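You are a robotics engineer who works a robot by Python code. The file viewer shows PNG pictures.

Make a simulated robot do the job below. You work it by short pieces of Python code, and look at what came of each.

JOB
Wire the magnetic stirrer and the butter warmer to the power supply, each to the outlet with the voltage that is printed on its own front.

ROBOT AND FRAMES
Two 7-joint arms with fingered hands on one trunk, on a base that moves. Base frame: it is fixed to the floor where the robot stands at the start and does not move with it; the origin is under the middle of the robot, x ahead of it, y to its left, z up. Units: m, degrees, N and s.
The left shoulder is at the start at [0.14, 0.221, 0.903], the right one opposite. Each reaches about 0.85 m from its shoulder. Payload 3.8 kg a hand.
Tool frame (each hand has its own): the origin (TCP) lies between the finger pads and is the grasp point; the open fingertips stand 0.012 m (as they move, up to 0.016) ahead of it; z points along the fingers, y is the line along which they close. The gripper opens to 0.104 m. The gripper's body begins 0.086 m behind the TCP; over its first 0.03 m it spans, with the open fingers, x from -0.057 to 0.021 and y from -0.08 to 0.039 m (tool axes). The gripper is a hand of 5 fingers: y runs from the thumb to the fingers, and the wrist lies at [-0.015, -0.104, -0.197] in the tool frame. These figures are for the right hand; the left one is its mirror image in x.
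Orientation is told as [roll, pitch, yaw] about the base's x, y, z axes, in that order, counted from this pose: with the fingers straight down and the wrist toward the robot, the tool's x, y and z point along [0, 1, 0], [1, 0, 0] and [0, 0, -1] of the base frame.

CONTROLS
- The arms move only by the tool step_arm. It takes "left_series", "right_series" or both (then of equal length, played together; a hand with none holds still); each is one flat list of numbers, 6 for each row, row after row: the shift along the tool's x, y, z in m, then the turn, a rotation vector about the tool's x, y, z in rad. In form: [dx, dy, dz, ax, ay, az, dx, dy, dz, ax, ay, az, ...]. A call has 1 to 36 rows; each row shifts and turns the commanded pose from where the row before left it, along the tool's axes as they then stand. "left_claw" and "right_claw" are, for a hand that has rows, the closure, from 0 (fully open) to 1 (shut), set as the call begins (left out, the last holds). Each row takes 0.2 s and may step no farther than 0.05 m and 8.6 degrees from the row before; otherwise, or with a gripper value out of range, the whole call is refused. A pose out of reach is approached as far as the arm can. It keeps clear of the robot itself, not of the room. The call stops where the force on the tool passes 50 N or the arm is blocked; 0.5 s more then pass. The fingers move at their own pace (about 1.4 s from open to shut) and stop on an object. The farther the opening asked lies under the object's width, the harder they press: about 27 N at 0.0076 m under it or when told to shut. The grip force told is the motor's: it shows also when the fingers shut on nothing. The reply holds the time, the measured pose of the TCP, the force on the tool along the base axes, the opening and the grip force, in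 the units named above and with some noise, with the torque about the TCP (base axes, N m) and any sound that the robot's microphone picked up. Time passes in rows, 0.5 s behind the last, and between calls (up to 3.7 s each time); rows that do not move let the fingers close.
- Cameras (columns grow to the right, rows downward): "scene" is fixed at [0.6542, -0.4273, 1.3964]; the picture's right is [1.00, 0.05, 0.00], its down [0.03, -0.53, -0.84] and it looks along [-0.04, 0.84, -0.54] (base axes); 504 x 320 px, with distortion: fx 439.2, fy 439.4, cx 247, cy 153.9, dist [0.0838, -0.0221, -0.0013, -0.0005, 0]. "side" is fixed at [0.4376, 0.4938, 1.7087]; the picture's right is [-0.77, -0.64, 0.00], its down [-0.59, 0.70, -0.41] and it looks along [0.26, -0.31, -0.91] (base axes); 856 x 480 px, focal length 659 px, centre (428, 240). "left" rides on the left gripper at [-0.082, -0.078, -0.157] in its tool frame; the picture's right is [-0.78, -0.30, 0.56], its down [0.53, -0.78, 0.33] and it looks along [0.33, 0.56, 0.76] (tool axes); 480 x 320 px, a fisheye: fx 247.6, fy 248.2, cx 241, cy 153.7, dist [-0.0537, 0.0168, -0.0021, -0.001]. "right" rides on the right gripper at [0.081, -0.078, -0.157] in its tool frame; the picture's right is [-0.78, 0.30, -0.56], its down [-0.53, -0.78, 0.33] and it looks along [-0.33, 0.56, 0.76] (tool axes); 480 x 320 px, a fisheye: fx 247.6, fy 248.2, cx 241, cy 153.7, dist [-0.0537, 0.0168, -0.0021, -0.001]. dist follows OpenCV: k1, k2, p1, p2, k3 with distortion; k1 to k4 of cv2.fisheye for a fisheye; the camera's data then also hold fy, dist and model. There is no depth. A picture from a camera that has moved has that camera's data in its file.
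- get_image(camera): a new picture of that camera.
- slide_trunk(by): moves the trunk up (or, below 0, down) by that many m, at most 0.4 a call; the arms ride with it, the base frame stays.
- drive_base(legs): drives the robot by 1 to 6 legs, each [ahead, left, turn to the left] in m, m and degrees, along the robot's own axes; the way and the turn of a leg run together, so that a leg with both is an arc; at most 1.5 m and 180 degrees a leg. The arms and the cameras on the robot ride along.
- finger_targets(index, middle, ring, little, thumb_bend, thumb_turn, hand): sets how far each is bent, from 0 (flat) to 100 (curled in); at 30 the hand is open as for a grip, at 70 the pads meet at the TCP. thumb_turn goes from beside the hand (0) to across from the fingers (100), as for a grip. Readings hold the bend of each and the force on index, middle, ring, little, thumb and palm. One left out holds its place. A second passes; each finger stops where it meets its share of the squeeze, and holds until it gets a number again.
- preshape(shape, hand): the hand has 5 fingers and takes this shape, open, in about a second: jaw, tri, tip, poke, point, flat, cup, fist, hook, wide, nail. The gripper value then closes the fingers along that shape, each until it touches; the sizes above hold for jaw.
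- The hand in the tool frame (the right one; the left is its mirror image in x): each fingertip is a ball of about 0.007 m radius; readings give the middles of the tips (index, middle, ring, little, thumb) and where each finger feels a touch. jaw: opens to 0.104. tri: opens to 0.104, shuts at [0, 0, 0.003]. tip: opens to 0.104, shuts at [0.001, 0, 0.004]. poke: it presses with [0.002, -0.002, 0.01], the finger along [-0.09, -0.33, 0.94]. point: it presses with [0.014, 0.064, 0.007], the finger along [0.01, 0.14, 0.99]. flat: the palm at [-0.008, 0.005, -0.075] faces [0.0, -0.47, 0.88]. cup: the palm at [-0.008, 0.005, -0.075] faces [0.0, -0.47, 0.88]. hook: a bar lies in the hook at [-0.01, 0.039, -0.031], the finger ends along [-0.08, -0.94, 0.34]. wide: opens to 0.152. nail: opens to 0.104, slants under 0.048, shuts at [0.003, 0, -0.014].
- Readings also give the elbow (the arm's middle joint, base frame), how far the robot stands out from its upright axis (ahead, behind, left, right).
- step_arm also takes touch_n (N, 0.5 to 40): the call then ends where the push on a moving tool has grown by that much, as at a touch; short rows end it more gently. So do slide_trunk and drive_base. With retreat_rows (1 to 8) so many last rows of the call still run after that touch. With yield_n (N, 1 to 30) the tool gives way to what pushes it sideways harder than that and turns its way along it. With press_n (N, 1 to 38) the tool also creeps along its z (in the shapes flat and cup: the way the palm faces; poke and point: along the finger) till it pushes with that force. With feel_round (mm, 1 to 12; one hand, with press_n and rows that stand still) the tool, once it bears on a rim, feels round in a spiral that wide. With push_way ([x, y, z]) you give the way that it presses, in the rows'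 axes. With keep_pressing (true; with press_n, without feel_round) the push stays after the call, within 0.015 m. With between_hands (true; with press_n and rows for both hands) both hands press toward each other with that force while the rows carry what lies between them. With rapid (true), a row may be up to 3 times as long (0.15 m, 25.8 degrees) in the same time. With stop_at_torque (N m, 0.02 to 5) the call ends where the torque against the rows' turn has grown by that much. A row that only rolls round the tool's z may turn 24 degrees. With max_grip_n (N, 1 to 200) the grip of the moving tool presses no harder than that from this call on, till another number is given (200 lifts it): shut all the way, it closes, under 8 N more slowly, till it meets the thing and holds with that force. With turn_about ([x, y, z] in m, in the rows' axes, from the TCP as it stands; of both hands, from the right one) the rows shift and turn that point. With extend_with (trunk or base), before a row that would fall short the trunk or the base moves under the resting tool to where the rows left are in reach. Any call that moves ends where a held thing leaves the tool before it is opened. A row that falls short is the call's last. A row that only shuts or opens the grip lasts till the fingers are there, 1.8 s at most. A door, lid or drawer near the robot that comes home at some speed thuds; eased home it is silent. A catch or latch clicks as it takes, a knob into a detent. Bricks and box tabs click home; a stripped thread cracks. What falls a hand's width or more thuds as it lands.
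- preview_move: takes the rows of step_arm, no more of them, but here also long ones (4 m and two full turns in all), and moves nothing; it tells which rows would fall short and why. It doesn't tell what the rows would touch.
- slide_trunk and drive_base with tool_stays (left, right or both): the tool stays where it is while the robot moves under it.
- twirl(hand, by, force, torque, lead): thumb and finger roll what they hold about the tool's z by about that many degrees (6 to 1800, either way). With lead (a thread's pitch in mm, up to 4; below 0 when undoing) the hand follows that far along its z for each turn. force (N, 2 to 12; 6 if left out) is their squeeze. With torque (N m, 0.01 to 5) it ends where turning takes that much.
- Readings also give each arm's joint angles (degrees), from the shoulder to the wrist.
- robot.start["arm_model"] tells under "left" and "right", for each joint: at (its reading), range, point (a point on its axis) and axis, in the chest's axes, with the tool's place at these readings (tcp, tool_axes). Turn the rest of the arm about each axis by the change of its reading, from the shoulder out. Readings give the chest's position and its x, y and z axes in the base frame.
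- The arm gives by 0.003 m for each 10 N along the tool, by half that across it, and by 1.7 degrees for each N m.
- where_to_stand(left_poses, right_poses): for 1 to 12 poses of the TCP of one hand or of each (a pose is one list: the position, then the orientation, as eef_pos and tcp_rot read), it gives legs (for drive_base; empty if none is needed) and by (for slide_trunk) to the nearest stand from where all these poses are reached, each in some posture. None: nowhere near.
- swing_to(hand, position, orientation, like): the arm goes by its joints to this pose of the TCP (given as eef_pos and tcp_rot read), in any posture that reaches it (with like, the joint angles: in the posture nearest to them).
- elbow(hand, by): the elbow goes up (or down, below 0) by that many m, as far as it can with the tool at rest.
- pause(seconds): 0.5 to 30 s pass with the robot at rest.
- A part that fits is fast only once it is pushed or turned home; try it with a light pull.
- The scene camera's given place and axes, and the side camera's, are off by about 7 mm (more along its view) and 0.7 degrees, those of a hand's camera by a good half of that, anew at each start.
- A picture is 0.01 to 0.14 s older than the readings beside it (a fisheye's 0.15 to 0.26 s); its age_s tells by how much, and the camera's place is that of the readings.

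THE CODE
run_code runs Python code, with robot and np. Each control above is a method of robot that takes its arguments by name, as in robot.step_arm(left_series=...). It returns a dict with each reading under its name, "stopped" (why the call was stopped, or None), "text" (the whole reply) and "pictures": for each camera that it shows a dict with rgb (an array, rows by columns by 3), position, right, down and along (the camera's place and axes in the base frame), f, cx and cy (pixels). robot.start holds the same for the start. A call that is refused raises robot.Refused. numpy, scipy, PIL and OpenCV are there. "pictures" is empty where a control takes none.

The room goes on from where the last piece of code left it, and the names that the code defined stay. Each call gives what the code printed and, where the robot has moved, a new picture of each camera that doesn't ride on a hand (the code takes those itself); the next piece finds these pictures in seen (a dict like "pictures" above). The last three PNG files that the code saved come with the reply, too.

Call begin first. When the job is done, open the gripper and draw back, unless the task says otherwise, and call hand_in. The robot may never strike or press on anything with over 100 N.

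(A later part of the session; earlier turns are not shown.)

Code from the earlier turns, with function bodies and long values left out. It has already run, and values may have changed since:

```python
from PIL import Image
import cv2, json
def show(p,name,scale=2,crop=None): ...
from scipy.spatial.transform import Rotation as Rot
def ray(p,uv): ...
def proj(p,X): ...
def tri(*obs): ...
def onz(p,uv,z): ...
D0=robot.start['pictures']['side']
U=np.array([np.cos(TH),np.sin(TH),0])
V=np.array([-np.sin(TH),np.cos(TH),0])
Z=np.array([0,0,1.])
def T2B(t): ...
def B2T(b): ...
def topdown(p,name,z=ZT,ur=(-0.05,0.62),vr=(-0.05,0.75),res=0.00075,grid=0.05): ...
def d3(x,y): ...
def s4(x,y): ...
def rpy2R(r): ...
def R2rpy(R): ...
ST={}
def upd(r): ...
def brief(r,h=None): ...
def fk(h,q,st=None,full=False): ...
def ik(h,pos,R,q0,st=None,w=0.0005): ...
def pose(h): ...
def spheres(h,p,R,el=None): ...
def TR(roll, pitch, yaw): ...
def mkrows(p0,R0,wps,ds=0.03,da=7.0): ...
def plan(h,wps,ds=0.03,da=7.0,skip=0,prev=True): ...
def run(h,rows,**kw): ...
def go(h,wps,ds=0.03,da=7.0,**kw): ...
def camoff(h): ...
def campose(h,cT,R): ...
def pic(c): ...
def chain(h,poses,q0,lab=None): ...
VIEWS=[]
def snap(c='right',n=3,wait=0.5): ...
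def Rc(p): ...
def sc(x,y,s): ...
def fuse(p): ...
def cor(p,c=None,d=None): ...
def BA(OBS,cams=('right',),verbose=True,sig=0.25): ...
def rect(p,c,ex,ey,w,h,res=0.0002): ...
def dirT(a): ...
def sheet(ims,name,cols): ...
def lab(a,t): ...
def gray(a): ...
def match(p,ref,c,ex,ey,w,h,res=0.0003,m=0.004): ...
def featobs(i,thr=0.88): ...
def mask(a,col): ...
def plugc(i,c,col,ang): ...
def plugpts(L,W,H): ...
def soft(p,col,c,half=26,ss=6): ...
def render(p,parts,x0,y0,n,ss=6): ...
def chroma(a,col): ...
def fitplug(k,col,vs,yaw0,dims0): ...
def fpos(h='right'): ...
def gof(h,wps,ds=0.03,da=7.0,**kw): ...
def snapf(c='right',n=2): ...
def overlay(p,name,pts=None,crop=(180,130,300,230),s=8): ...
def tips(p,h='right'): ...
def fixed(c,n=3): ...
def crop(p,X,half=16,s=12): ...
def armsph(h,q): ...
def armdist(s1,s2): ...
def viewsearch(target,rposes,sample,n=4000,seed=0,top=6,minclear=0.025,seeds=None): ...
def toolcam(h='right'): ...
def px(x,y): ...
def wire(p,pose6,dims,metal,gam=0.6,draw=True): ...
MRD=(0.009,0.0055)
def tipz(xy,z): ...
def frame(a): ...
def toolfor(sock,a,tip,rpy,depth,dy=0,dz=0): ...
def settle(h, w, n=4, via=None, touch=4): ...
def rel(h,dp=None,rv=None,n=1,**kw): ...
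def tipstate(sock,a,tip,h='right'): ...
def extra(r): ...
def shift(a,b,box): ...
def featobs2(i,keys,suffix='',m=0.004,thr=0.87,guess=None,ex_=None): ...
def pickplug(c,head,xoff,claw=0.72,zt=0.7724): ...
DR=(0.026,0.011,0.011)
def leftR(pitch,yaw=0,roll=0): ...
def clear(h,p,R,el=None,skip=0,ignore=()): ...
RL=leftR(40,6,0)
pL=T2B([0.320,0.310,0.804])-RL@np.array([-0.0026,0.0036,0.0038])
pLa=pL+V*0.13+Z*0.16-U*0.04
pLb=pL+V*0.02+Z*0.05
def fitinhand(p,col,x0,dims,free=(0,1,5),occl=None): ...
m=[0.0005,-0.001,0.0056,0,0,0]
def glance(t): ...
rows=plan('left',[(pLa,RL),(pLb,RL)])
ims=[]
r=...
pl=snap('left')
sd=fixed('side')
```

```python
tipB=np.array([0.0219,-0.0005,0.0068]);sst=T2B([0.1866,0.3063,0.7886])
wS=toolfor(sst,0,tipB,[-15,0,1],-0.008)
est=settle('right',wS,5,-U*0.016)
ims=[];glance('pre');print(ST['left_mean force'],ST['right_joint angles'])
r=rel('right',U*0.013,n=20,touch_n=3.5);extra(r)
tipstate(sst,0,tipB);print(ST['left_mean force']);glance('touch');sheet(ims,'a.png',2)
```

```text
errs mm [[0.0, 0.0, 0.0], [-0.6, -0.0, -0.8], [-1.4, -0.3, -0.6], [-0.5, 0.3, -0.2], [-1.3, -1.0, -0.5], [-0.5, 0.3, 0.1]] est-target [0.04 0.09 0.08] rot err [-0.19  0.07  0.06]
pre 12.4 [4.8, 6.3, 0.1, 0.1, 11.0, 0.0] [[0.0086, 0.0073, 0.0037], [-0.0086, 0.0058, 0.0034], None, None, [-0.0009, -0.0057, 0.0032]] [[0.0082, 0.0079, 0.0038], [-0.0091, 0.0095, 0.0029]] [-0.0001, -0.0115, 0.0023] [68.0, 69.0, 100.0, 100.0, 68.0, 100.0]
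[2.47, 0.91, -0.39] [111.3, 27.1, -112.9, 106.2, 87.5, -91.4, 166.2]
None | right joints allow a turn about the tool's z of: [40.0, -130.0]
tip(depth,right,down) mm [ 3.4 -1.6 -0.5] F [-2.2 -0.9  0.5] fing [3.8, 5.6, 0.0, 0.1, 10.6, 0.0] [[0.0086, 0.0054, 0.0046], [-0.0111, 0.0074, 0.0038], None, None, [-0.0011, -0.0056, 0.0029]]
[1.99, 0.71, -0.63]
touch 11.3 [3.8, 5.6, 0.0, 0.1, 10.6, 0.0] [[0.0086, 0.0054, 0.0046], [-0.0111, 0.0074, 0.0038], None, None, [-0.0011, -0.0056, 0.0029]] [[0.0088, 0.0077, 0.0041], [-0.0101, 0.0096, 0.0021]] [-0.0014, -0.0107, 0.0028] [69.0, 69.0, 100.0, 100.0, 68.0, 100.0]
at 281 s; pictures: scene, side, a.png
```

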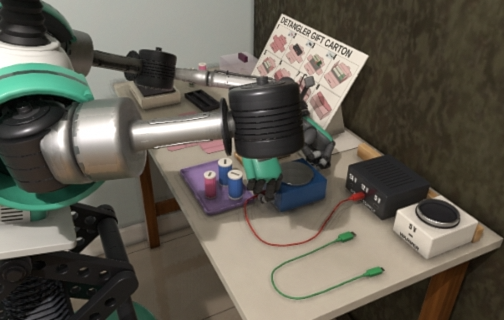

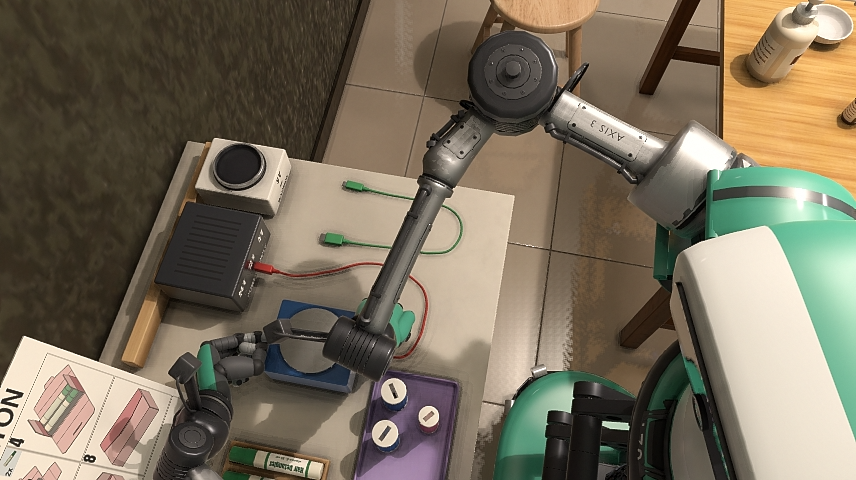

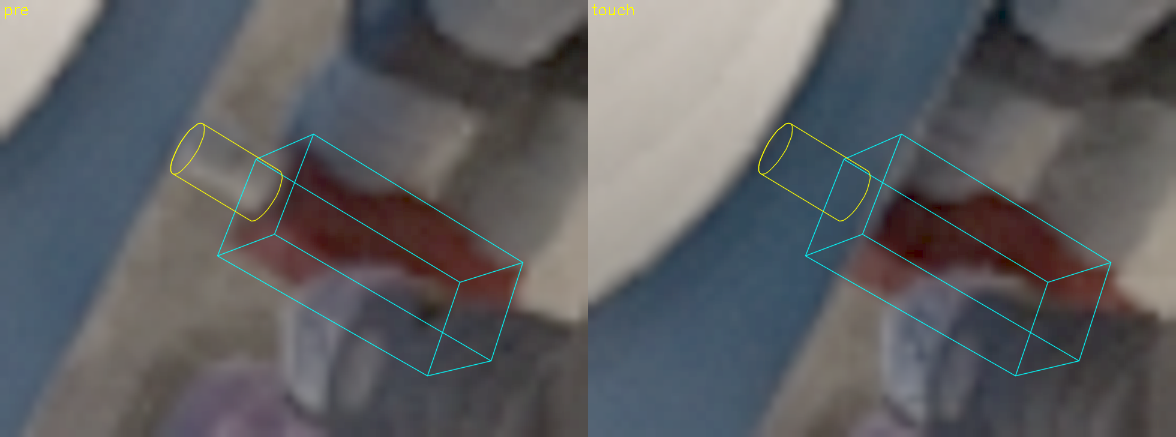

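```python
def pushin(sock,a,tip,n=8,step=0.0015,fmax=15,grip=14):
    global ims
    ims=[];F=frame(a)
    for i in range(n):
        r=rel('right',dirT(a)*step,n=3,touch_n=10,right_claw=1.0,max_grip_n=grip);txt=r['text']
        hd=[l for l in txt.split('\n') if 'heard' in l];print(r['stopped'],hd,end=' ')
        tipstate(sock,a,tip);print('   left',ST['left_mean force'])
        ims.append(lab(cv2.resize(wire(pic('right'),m,DM,MM,0.5),None,fx=0.5,fy=0.5),i))
        if hd or -F[:,0]@np.array(ST['right_mean force'])>fmax: break
    sheet(ims,'a.png',4)
DM,MM=DR,MRD
pushin(sst,0,tipB,n=8)
```

```text
None [] tip(depth,right,down) mm [ 3.5 -0.7 -0.3] F [-4.8 -0.6 -0.3] fing [5.6, 6.1, 0.0, 0.0, 12.3, 0.0] [[0.0094, 0.006, 0.0036], [-0.0102, 0.0071, 0.0036], None, None, [-0.0016, -0.0049, 0.0031]]
   left [4.8, 0.91, -2.05]
None [] tip(depth,right,down) mm [ 4.6 -0.9  0.6] F [-6.9 -0.3 -1.1] fing [7.0, 6.3, 0.0, 0.1, 12.2, 0.0] [[0.0077, 0.0068, 0.0038], [-0.0089, 0.0065, 0.0043], None, None, [-0.0007, -0.0057, 0.0028]]
   left [7.43, 1.92, -1.43]
None [] tip(depth,right,down) mm [ 4.8 -0.9  0.5] F [-8.8 -0.3 -2. ] fing [8.0, 6.2, 0.0, 0.0, 12.6, 0.1] [[0.0081, 0.0062, 0.0035], [-0.0092, 0.0069, 0.0039], None, None, [-0.0009, -0.006, 0.0027]]
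   left [5.77, 1.77, -1.05]
None [] tip(depth,right,down) mm [ 5.3 -0.3 -1.2] F [-11.4   0.3  -0.7] fing [9.0, 6.3, 0.0, 0.0, 12.5, 0.0] [[0.0069, 0.0067, 0.0037], [-0.008, 0.0062, 0.0041], None, None, [-0.0011, -0.0061, 0.0024]]
   left [7.62, 2.12, -1.98]
None [] tip(depth,right,down) mm [ 5.6 -0.4 -0.7] F [-13.4   0.4  -1.1] fing [8.5, 6.5, 0.1, 0.0, 12.1, 0.0] [[0.0086, 0.0058, 0.0042], [-0.0086, 0.0066, 0.0039], None, None, [-0.0005, -0.0055, 0.0038]]
   left [7.57, 2.24, -1.55]
None [] tip(depth,right,down) mm [ 6.4 -0.9 -0.7] F [-15.8  -0.4  -2.3] fing [11.3, 6.6, 0.0, 0.0, 12.8, 0.0] [[0.0158, 0.0249, -0.0283], [-0.0075, 0.0069, 0.004], None, None, [-0.0008, -0.0057, 0.0031]]
   left [6.38, 2.38, -1.41]
at 290 s; pictures: scene, side, a.png
```

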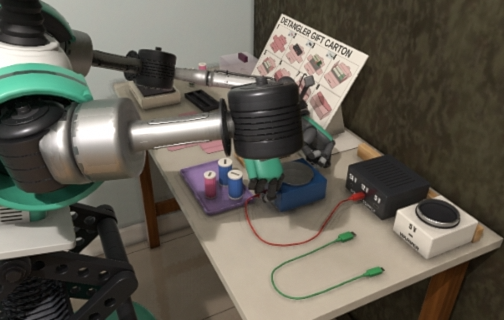

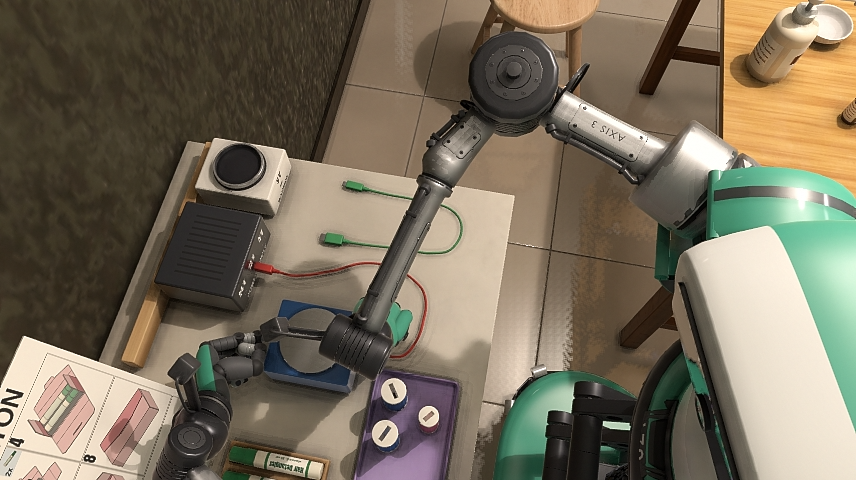

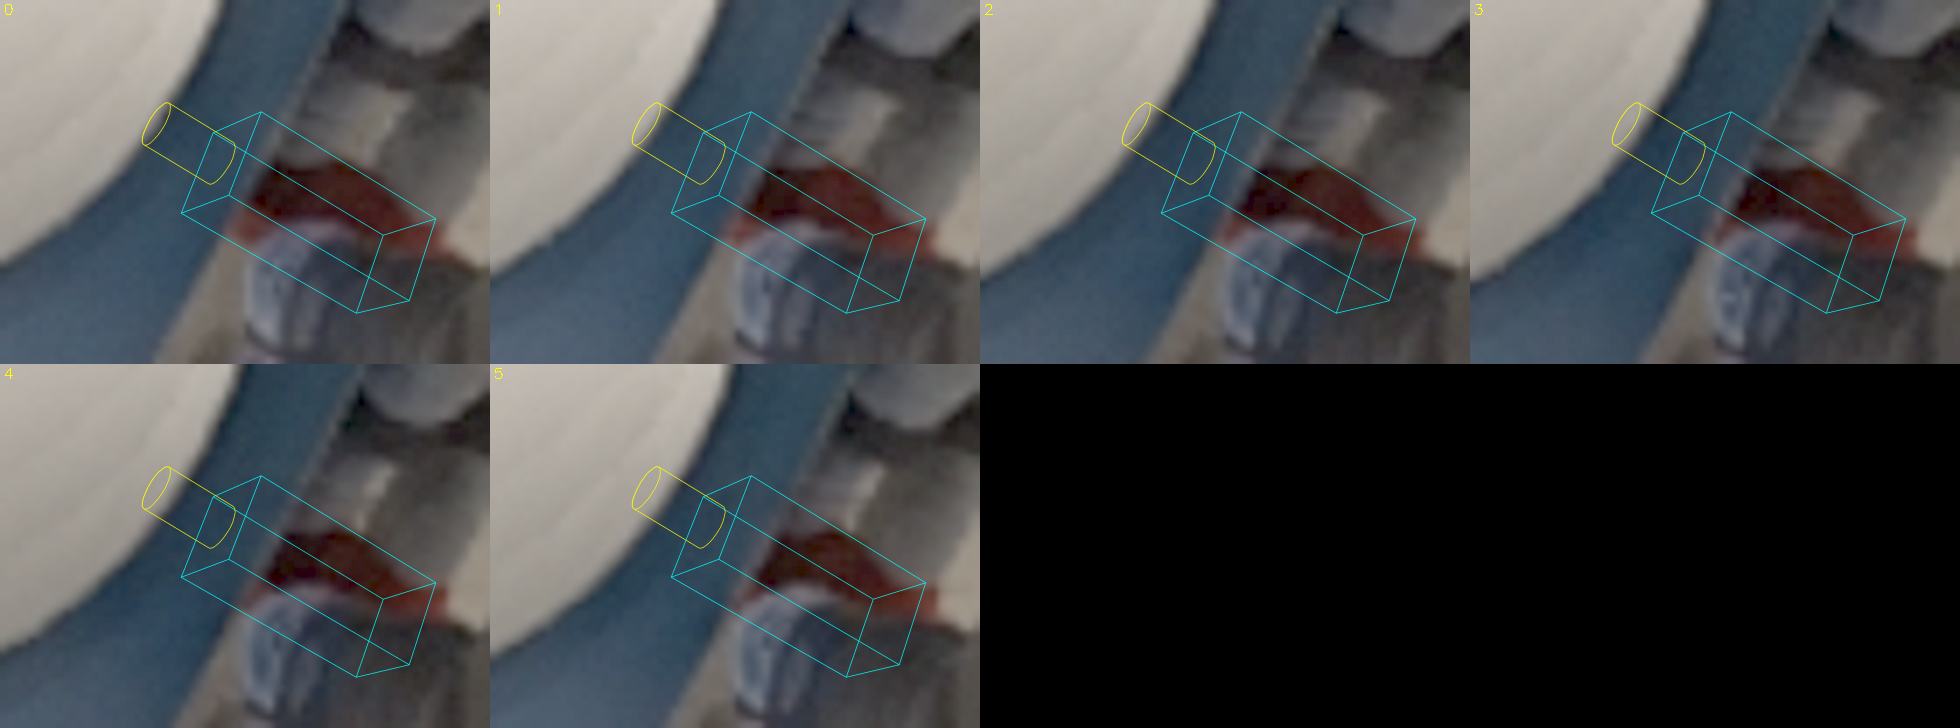

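```python
ims=[]
for i in range(8):
    f=-U@np.array(ST['right_mean force'])
    if f<1.0: break
    r=rel('right',-U*min(0.003,max(0.0006,f*0.0003)),n=3);tipstate(sst,0,tipB);print('   left',ST['left_mean force'])
glance('eased')
r=run('right',[[0]*6]*5,right_claw=0.82);print(r['right_finger forces'],r['right_fingertips'])
glance('open');sheet(ims,'a.png',2)
p=snapf();show(p,'b.png',3)
```

```text
tip(depth,right,down) mm [ 5.6 -0.3 -0.9] F [-10.9   0.9  -2.3] fing [10.4, 6.3, 0.0, 0.0, 12.6, 0.0] [[0.0084, 0.0064, 0.0047], [-0.0082, 0.0058, 0.0048], None, None, [-0.0005, -0.0064, 0.0027]]
   left [6.61, 2.4, -0.51]
tip(depth,right,down) mm [ 5.6 -0.6 -0.7] F [-5.7 -1.5 -1.7] fing [7.5, 6.1, 0.0, 0.0, 12.8, 0.0] [[0.0085, 0.0055, 0.0045], [-0.0078, 0.006, 0.0052], None, None, [0.0, -0.006, 0.0031]]
   left [6.69, 2.1, -0.49]
tip(depth,right,down) mm [ 5.3 -1.1 -0.8] F [-2.5 -2.2 -0.7] fing [6.9, 4.7, 0.0, 0.1, 12.3, 0.1] [[0.0098, 0.0062, 0.0038], [-0.0093, 0.0058, 0.003], None, None, [0.0013, -0.0062, 0.003]]
   left [6.69, 2.19, -0.54]
tip(depth,right,down) mm [ 4.3 -1.1 -0.2] F [-0.2 -2.2 -0.8] fing [6.2, 5.1, 0.0, 0.0, 12.1, 0.1] [[0.009, 0.0062, 0.0044], [-0.0086, 0.0062, 0.0027], None, None, [0.0003, -0.0063, 0.0031]]
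   left [5.13, 1.47, -0.19]
eased 14.1 [6.2, 5.1, 0.0, 0.0, 12.1, 0.1] [[0.009, 0.0062, 0.0044], [-0.0086, 0.0062, 0.0027], None, None, [0.0003, -0.0063, 0.0031]] [[0.0094, 0.0078, 0.0035], [-0.0089, 0.0095, 0.003]] [0.0001, -0.0115, 0.0022] [69.0, 69.0, 100.0, 100.0, 67.0, 100.0]
t=298.9 stop=None
 right T=[0.1679 0.3033 0.7938] rot=[0.3, 15.1, -60.0] F=[-1.5, -1.2, 0.5] w=0.0185 g=0.1 q=[110.6, 26.8, -112.3, 103.7, 87.1, -91.3, 164.2]
[1.4, 0.0, 0.0, 0.1, 0.0, 0.1] [[0.0094, 0.017, 0.0044], [-0.0096, 0.0166, 0.0024], [-0.025, -0.0066, -0.0552], [-0.0351, -0.0085, -0.0618], [0.0, -0.0166, 0.0029]]
open 0.1 [1.4, 0.0, 0.0, 0.1, 0.0, 0.1] [[0.0182, 0.0339, -0.0333], None, None, None, None] [[0.0094, 0.017, 0.0044], [-0.0096, 0.0166, 0.0024]] [0.0, -0.0166, 0.0029] [62.0, 64.0, 95.0, 96.0, 63.0, 100.0]
at 299 s; pictures: scene, side, a.png, b.png
```

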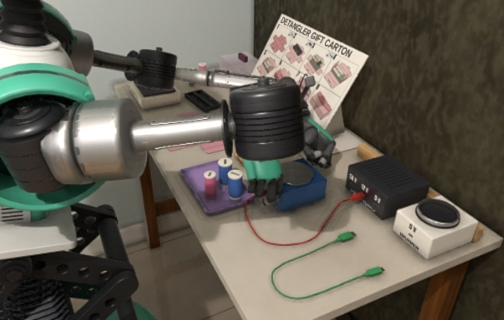

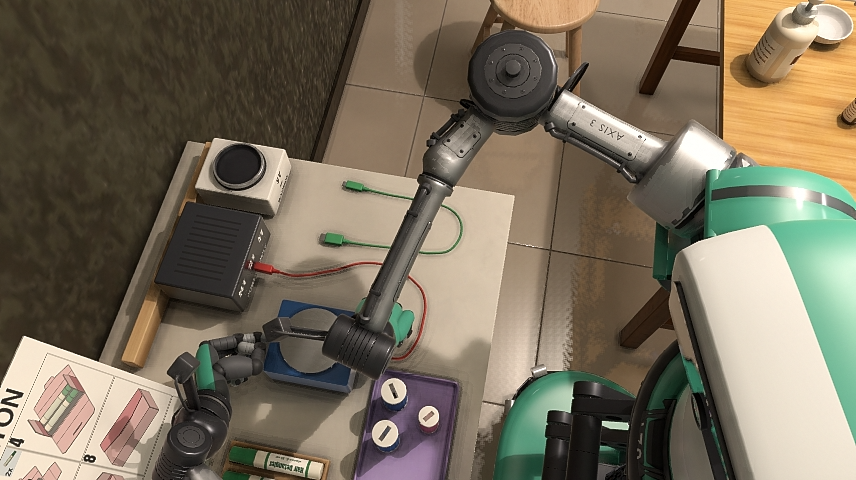

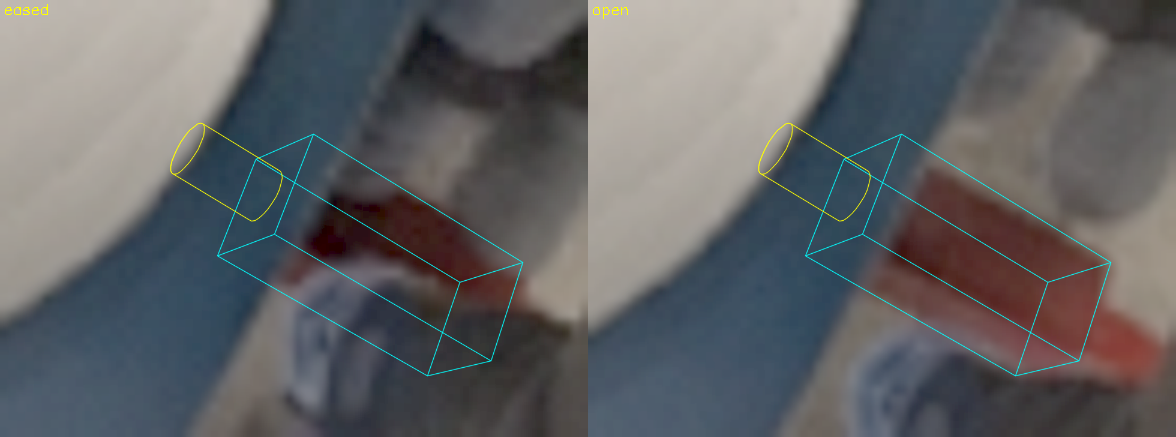

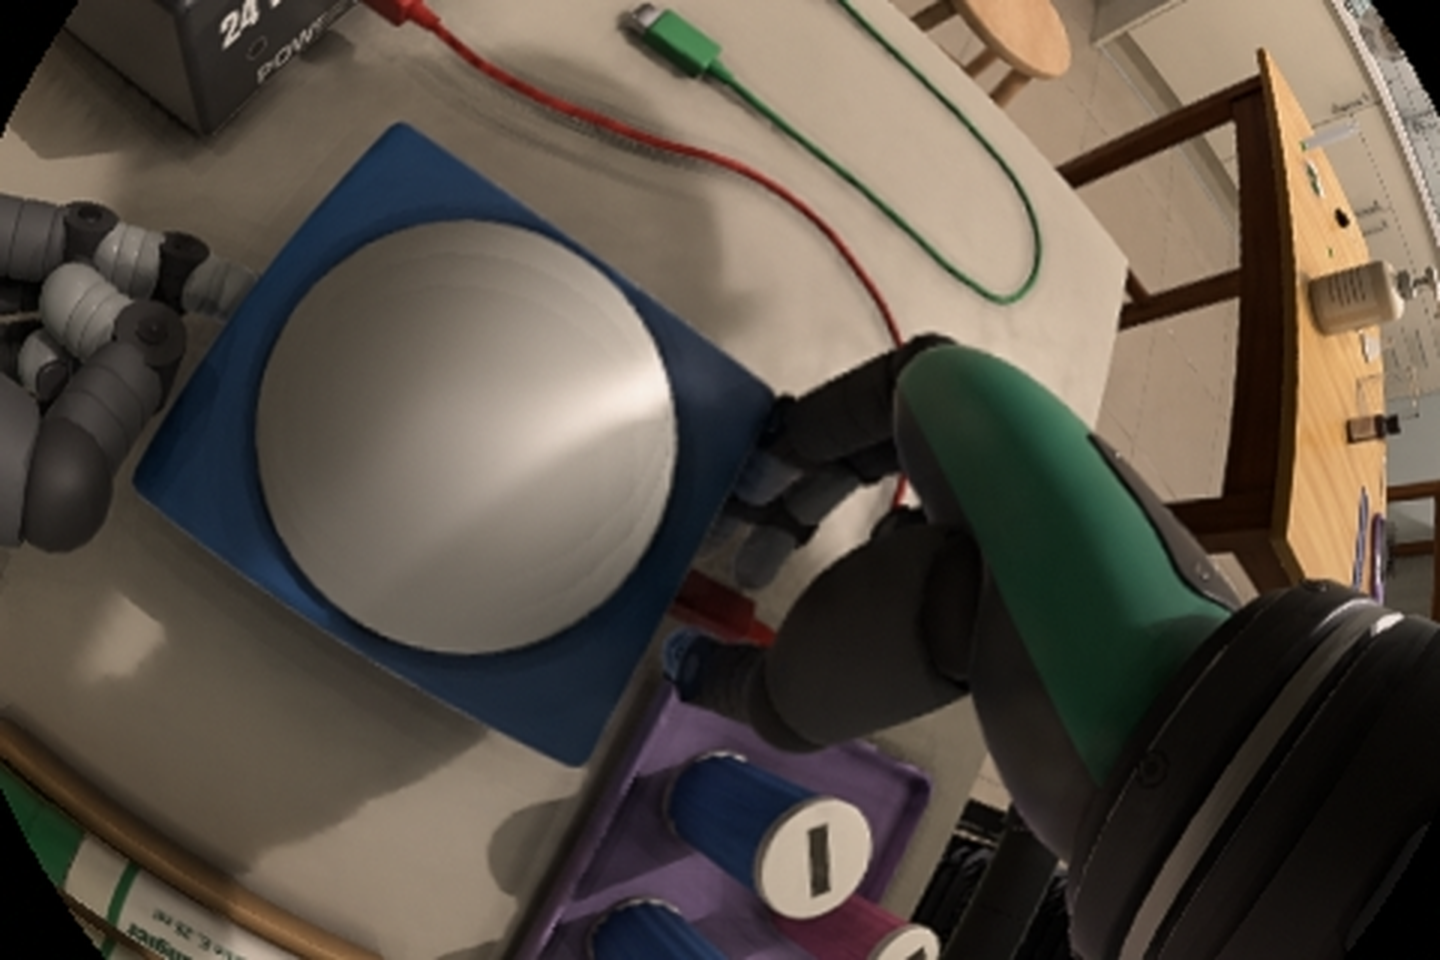

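```python
t,R=pose('right')
r=rel('right',R@[-0.004,-0.0015,0.0],n=3)
Rn=R@Rot.from_euler('y',10,degrees=True).as_matrix()
c=np.array([0,0,0.0035])
r=rel('right',R@[0,0,0.002]+R@c-Rn@c,Rot.from_matrix(Rn@R.T).as_rotvec(),n=6,touch_n=3);extra(r);brief(r,'right')
m=[0.0038,-0.0005,0.0045,0,-10,0];ims=[];upd(robot.pause(seconds=0.5));glance('open')
r=run('right',[[0]*6]*5,right_claw=1.0,max_grip_n=6);glance('6')
r=run('right',[[0]*6]*4,right_claw=1.0,max_grip_n=13);glance('13')
sheet(ims,'a.png',3)
tipB2=np.array(m[:3])+Rot.from_euler('xyz',m[3:],degrees=True).as_matrix()@[0.022,0,0]
tipstate(sst,0,tipB2)
```

```text
None | right joints allow a turn about the tool's z of: [0.0, -360.0]
t=302.2 stop=None
 right T=[0.1637 0.3044 0.7936] rot=[10.4, 15.1, -59.8] F=[0.1, -0.1, 0.3] w=0.0178 g=0.1 q=[93.5, 32.0, -95.5, 111.6, 66.8, -103.6, 172.4]
open 0.1 [0.1, 0.0, 0.0, 0.0, 0.0, 0.1] [[0.0187, 0.0333, -0.0316], None, None, None, None] [[0.0089, 0.0169, 0.004], [-0.0096, 0.0166, 0.0024]] [0.0, -0.0166, 0.0029] [62.0, 64.0, 95.0, 96.0, 63.0, 100.0]
t=304.5 stop=None
 right T=[0.1636 0.3042 0.7934] rot=[10.3, 15.0, -59.8] F=[-0.2, -0.9, 0.5] w=0.0046 g=6.6 q=[93.5, 32.0, -95.5, 111.6, 66.8, -103.6, 172.5]
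6 6.6 [5.1, 2.6, 0.0, 0.0, 6.6, 0.0] [[0.01, 0.0054, 0.0045], [-0.0088, 0.0048, 0.0038], None, None, [-0.0005, -0.0068, 0.0045]] [[0.0093, 0.0097, 0.005], [-0.0084, 0.0107, 0.0042]] [-0.0004, -0.0122, 0.0028] [65.0, 67.0, 100.0, 100.0, 68.0, 100.0]
t=306.1 stop=None
 right T=[0.1632 0.3042 0.7933] rot=[10.4, 15.1, -59.8] F=[2.3, 0.6, 0.2] w=0.0055 g=13.0 q=[93.5, 32.1, -95.5, 111.8, 66.8, -103.6, 172.6]
13 13.0 [8.1, 5.5, 0.1, 0.0, 13.1, 0.1] [[0.0084, 0.0053, 0.0038], [-0.0087, 0.0047, 0.0042], None, None, [-0.0007, -0.0058, 0.0026]] [[0.0093, 0.0097, 0.005], [-0.0093, 0.0089, 0.0042]] [-0.0005, -0.0111, 0.0024] [66.0, 68.0, 100.0, 100.0, 67.0, 100.0]
tip(depth,right,down) mm [ 3.6 -0.4 -1. ] F [ 1.8  0.  -0.1] fing [8.0, 5.4, 0.0, 0.0, 13.2, 0.1] [[0.0083, 0.0057, 0.0042], [-0.0086, 0.0047, 0.0036], None, None, [-0.0003, -0.0061, 0.0025]]
at 307 s; pictures: scene, side, a.png
```

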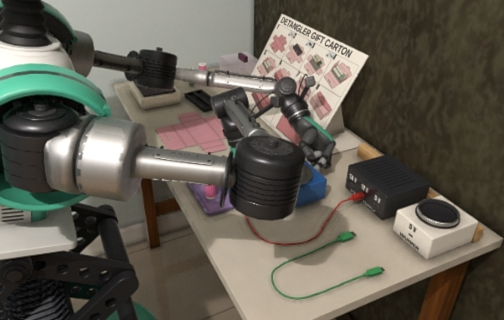

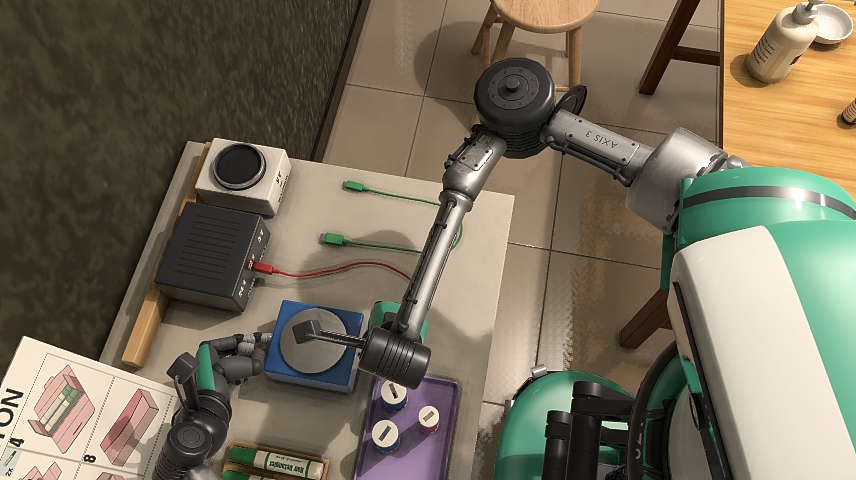

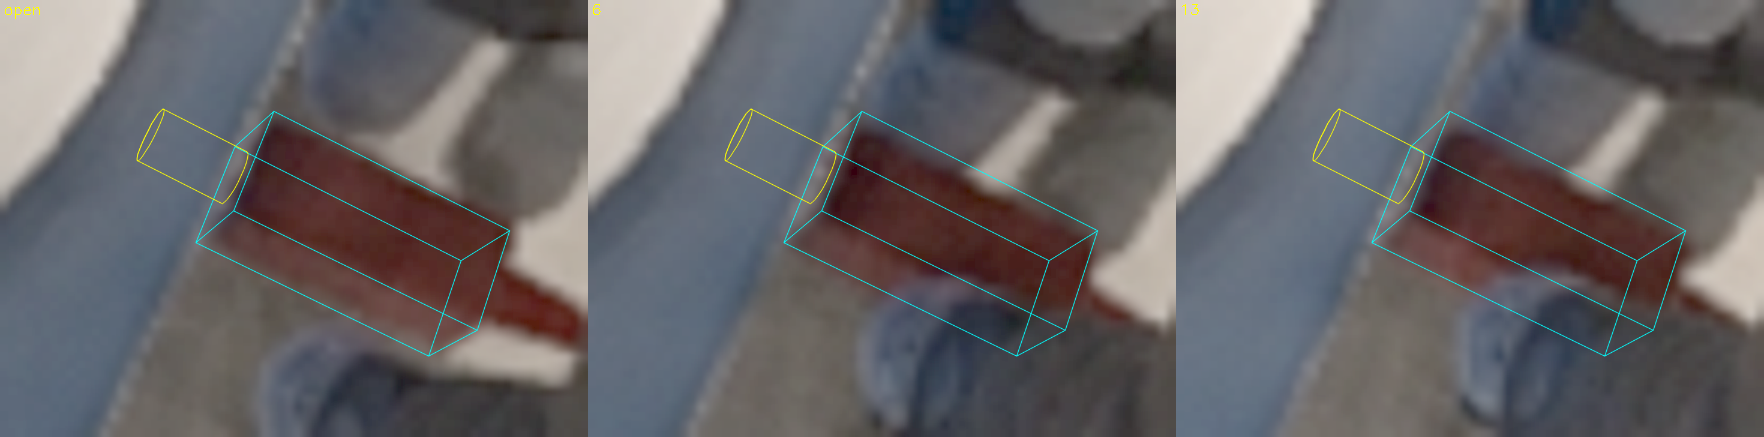

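```python
pushin(sst,0,tipB2,n=10,grip=14);print(ST['right_joint angles'])
```

```text
None [] tip(depth,right,down) mm [ 4.8 -0.8 -1.1] F [-2.1  1.3 -0.1] fing [8.9, 6.6, 0.0, 0.0, 13.4, 0.1] [[0.0084, 0.0053, 0.0034], [-0.0089, 0.0064, 0.004], None, None, [-0.0015, -0.0058, 0.0034]]
   left [5.71, 2.44, -1.57]
None [] tip(depth,right,down) mm [ 4.9 -0.6 -0.8] F [-4.1  2.3 -0.2] fing [9.7, 6.7, 0.1, 0.1, 14.1, 0.0] [[0.0087, 0.0062, 0.0036], [-0.0092, 0.0055, 0.0037], None, None, [-0.0005, -0.0056, 0.0029]]
   left [5.89, 2.41, -1.59]
None [] tip(depth,right,down) mm [ 6.  -0.9 -1.9] F [-7.   3.3  0.1] fing [10.0, 6.4, 0.1, 0.0, 13.7, 0.0] [[0.0084, 0.0063, 0.0038], [-0.0087, 0.0062, 0.004], None, None, [-0.0004, -0.0059, 0.003]]
   left [6.77, 2.44, -1.83]
None [] tip(depth,right,down) mm [ 5.4 -1.5 -1.4] F [-8.1  2.7  0.2] fing [10.0, 6.1, 0.0, 0.0, 13.4, 0.1] [[0.0089, 0.0059, 0.005], [-0.0092, 0.0065, 0.0048], None, None, [-0.0011, -0.0062, 0.0028]]
   left [6.65, 2.82, -1.96]
None [] tip(depth,right,down) mm [ 7.3 -0.5 -1.4] F [-10.7   2.7  -0.2] fing [9.9, 6.2, 0.1, 0.0, 13.7, 0.0] [[0.0099, 0.0059, 0.0053], [-0.0085, 0.0064, 0.0039], None, None, [-0.0012, -0.0055, 0.0027]]
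   left [7.03, 3.04, -1.59]
None ['heard: snap'] tip(depth,right,down) mm [ 9.  -1.1 -2.1] F [-7.4  2.3  0.2] fing [10.7, 5.4, 0.0, 0.1, 13.5, 0.1] [[0.0085, 0.0055, 0.0045], [-0.0087, 0.0062, 0.0039], None, None, [0.0006, -0.0058, 0.0027]]
   left [6.31, 2.52, -1.58]
[93.5, 31.4, -95.3, 110.0, 67.0, -103.5, 171.3]
at 315 s; pictures: scene, side, a.png
```

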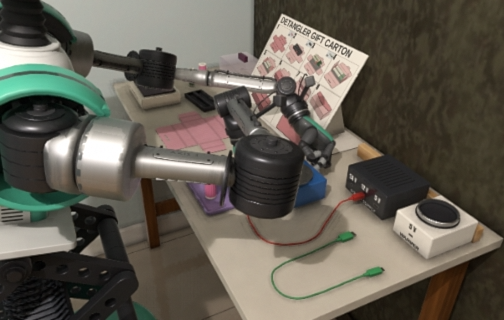

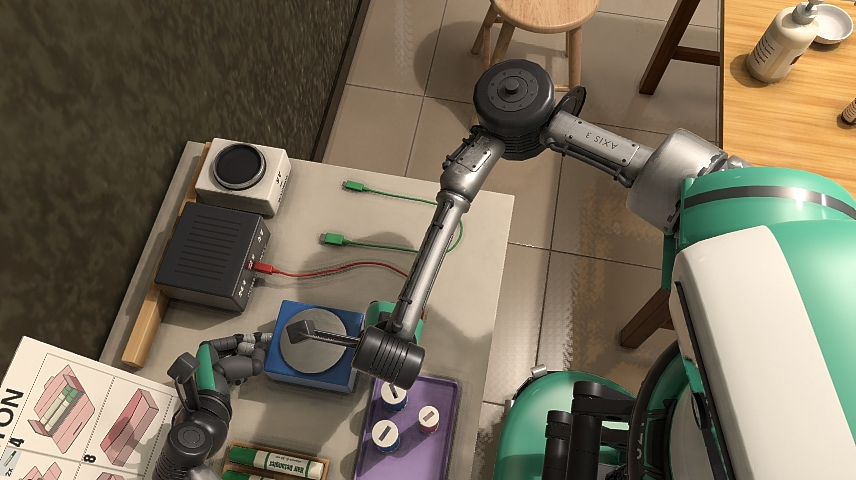

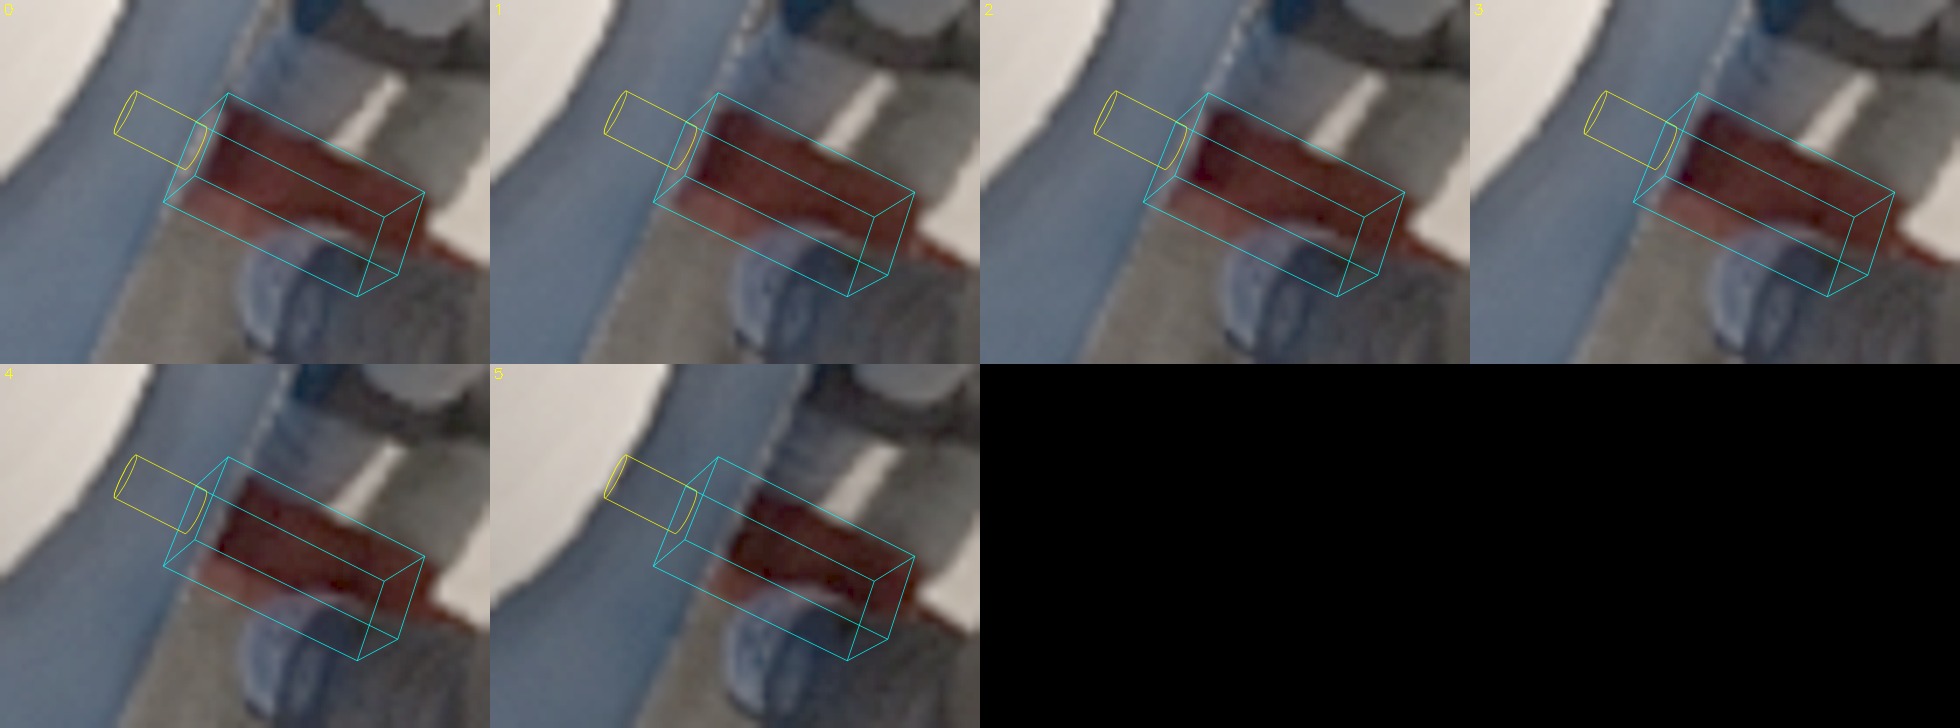

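```python
pushin(sst,0,tipB2,n=2,grip=14,fmax=10)
r=rel('right',-U*0.003+V*-0.0005,n=3);tipstate(sst,0,tipB2)
r=rel('left',U*0.002,n=3)
def pulltest(sock,a,tip,lim=2.2):
    for i in range(10):
        f=dirT(a)@np.array(ST['right_mean force'])
        if f>lim: break
        r=rel('right',-dirT(a)*min(0.003,max(0.0008,-f*0.0003)),n=2);print([l for l in r['text'].split('\n') if 'heard' in l],end='');tipstate(sock,a,tip);print('   left',ST['left_mean force'])
r=rel('right',-U*0.002,n=3);tipstate(sst,0,tipB2)
r=rel('left',U*0.005,n=4);upd(robot.pause(seconds=0.5))
pulltest(sst,0,tipB2)
```

```text
None [] tip(depth,right,down) mm [10.9 -1.6 -1.1] F [-8.6  2.4  0.2] fing [10.3, 5.6, 0.0, 0.0, 13.6, 0.1] [[0.0084, 0.006, 0.0047], [-0.0087, 0.0061, 0.0044], None, None, [0.0003, -0.0056, 0.0029]]
   left [6.39, 2.38, -1.7]
None [] tip(depth,right,down) mm [10.8 -1.4 -0.5] F [-9.1  2.  -0.3] fing [11.0, 5.3, 0.0, 0.1, 13.6, 0.0] [[0.0084, 0.0055, 0.0048], [-0.0088, 0.0062, 0.0043], None, None, [-0.0011, -0.0059, 0.0033]]
   left [5.96, 2.97, -1.03]
tip(depth,right,down) mm [10.8 -1.3 -0.2] F [-6.1  2.1  0. ] fing [10.5, 5.2, 0.0, 0.1, 13.7, 0.0] [[0.0084, 0.0056, 0.0048], [-0.0087, 0.0066, 0.0035], None, None, [-0.001, -0.0057, 0.0035]]
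tip(depth,right,down) mm [10.4 -0.7 -1.3] F [-0.6  1.6  0. ] fing [10.7, 4.8, 0.1, 0.0, 13.6, 0.0] [[0.0089, 0.0061, 0.0051], [-0.0091, 0.0055, 0.0037], None, None, [0.0005, -0.0068, 0.003]]
[]tip(depth,right,down) mm [10.3 -0.7 -1.4] F [0.8 2.  0.2] fing [10.6, 4.6, 0.0, 0.0, 12.9, 0.0] [[0.0089, 0.0059, 0.0055], [-0.0085, 0.0057, 0.004], None, None, [-0.0005, -0.0063, 0.003]]
   left [-0.01, -0.33, -0.26]
[]tip(depth,right,down) mm [ 9.1 -0.9 -1.2] F [4.1 1.3 0.3] fing [9.9, 4.5, 0.0, 0.0, 12.6, 0.0] [[0.0088, 0.0061, 0.0055], [-0.0087, 0.0063, 0.0042], None, None, [-0.0002, -0.0059, 0.003]]
   left [0.23, 0.24, 0.1]
at 326 s; pictures: scene, side, a.png
```

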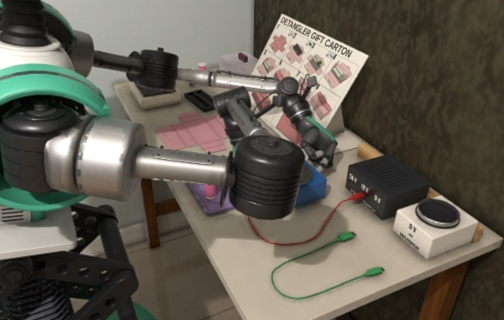

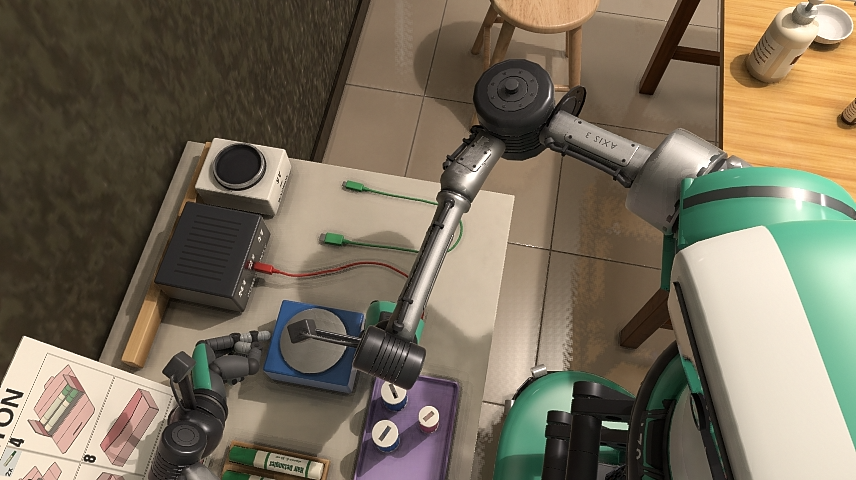

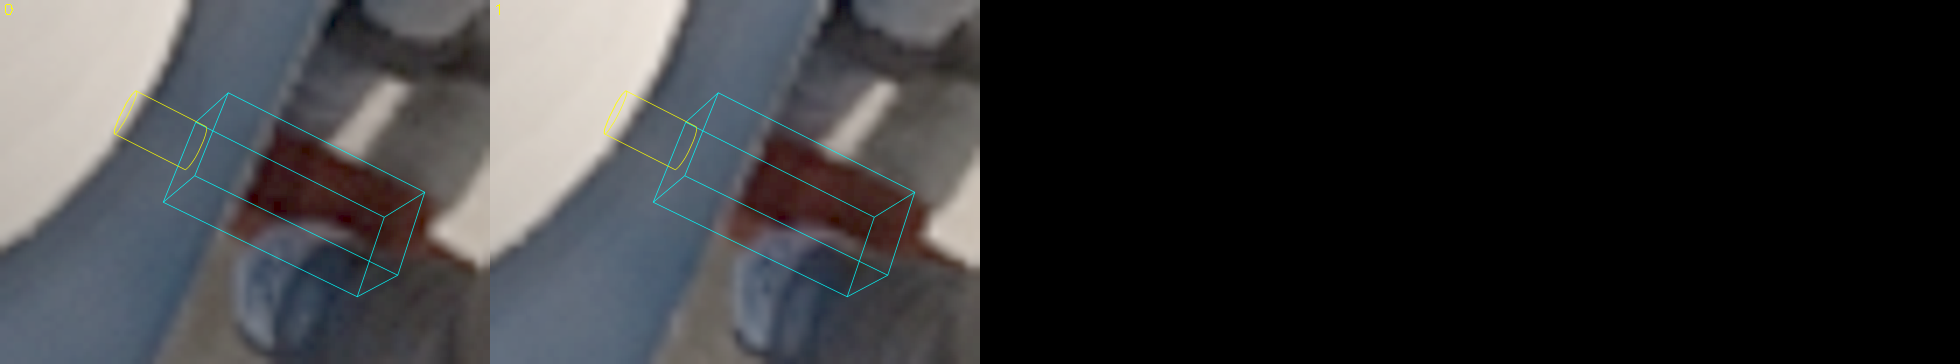

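```python
r=rel('right',U*0.001,n=2)
r=run('right',[[0]*6]*5,right_claw=0.8);print(r['right_finger forces'])
r=rel('right',-U*0.003,n=2,touch_n=3);extra(r)
r=rel('right',Z*0.06-U*0.004-V*0.005,n=12,touch_n=3);extra(r)
r=go('left',[(pLb+U*0.004,RL)],ds=0.008,touch_n=4)
r=go('left',[(pLa,RL),(pLa+V*0.15+Z*0.08-U*0.1,RL)],ds=0.025)
vl=[([0.12,0.27,1.0],TR(0,-10,-45)),([0.10,0.20,0.99],TR(0,-10,0))]
ims=[];i0=len(VIEWS)
for c,R in vl:
    w=campose('right',c,R);rows=plan('right',[w]);r=run('right',rows);ims.append(snapf()['rgb'])
Image.fromarray(np.hstack(ims)).resize((1920,640),Image.LANCZOS).save('a.png')
sheet([rect(cor(VIEWS[i]),T2B([0.18,0.3063,0.7886]),-V,-U,0.07,0.07,0.00012) for i in range(i0,len(VIEWS))],'b.png',2)
```

```text
t=329.1 stop=None
 right T=[0.1696 0.3058 0.7949] rot=[10.2, 14.9, -59.9] F=[0.0, 0.3, 0.8] w=0.0194 g=0.1 q=[93.3, 31.6, -95.0, 110.2, 66.7, -103.7, 171.4]
[0.0, 0.1, 0.0, 0.1, 0.0, 0.0]
None | right joints allow a turn about the tool's z of: [0.0, -360.0]
None | right joints allow a turn about the tool's z of: [0.0, -140.0]
t=335.6 stop=None
 left T=[0.3234 0.3349 0.8559] rot=[-56.1, 22.8, 5.0] F=[-0.6, 0.2, -0.5] w=0.0 g=0.1 q=[81.5, 16.2, -67.9, 51.3, 108.0, -61.7, 26.5]
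t=339.1 stop=None
 left T=[0.1786 0.5979 1.0441] rot=[-56.1, 22.8, 4.9] F=[0.1, 1.0, 0.2] w=0.0 g=0.1 q=[84.2, 69.5, -54.7, 95.7, 127.5, -81.1, 34.3]
rows 8 clear (0.0343, 'stir', 0) ikerr 0.0 q [ 112.   63. -112.  139.   42. -103.  120.]
every row is in reach
right fingertips at the last pose, as now bent (base frame): [[0.727, 0.207, 0.858], [0.722, 0.189, 0.858], [0.685, 0.183, 0.912], [0.68, 0.173, 0.919], [0.691, 0.208, 0.853]]
t=341.2 stop=None
 right T=[0.137  0.1406 0.8584] rot=[-0.2, -9.8, -15.9] F=[1.3, 0.8, -0.2] w=0.0194 g=0.0 q=[110.7, 63.3, -111.5, 139.3, 42.2, -102.8, 119.8]
rows 7 clear (0.0869, 'table', 0) ikerr 0.0 q [ 114.   83. -116.  131.   39.  -52.   67.]
every row is in reach
right fingertips at the last pose, as now bent (base frame): [[0.787, 0.233, 0.849], [0.796, 0.217, 0.849], [0.774, 0.186, 0.903], [0.777, 0.176, 0.909], [0.761, 0.208, 0.844]]
t=343.5 stop=None
 right T=[0.204  0.1184 0.8493] rot=[-0.2, -9.9, 29.1] F=[-0.2, -0.3, 0.7] w=0.0194 g=0.0 q=[111.1, 83.0, -112.6, 130.5, 39.2, -52.1, 66.1]
at 344 s; pictures: scene, side, a.png, b.png
```

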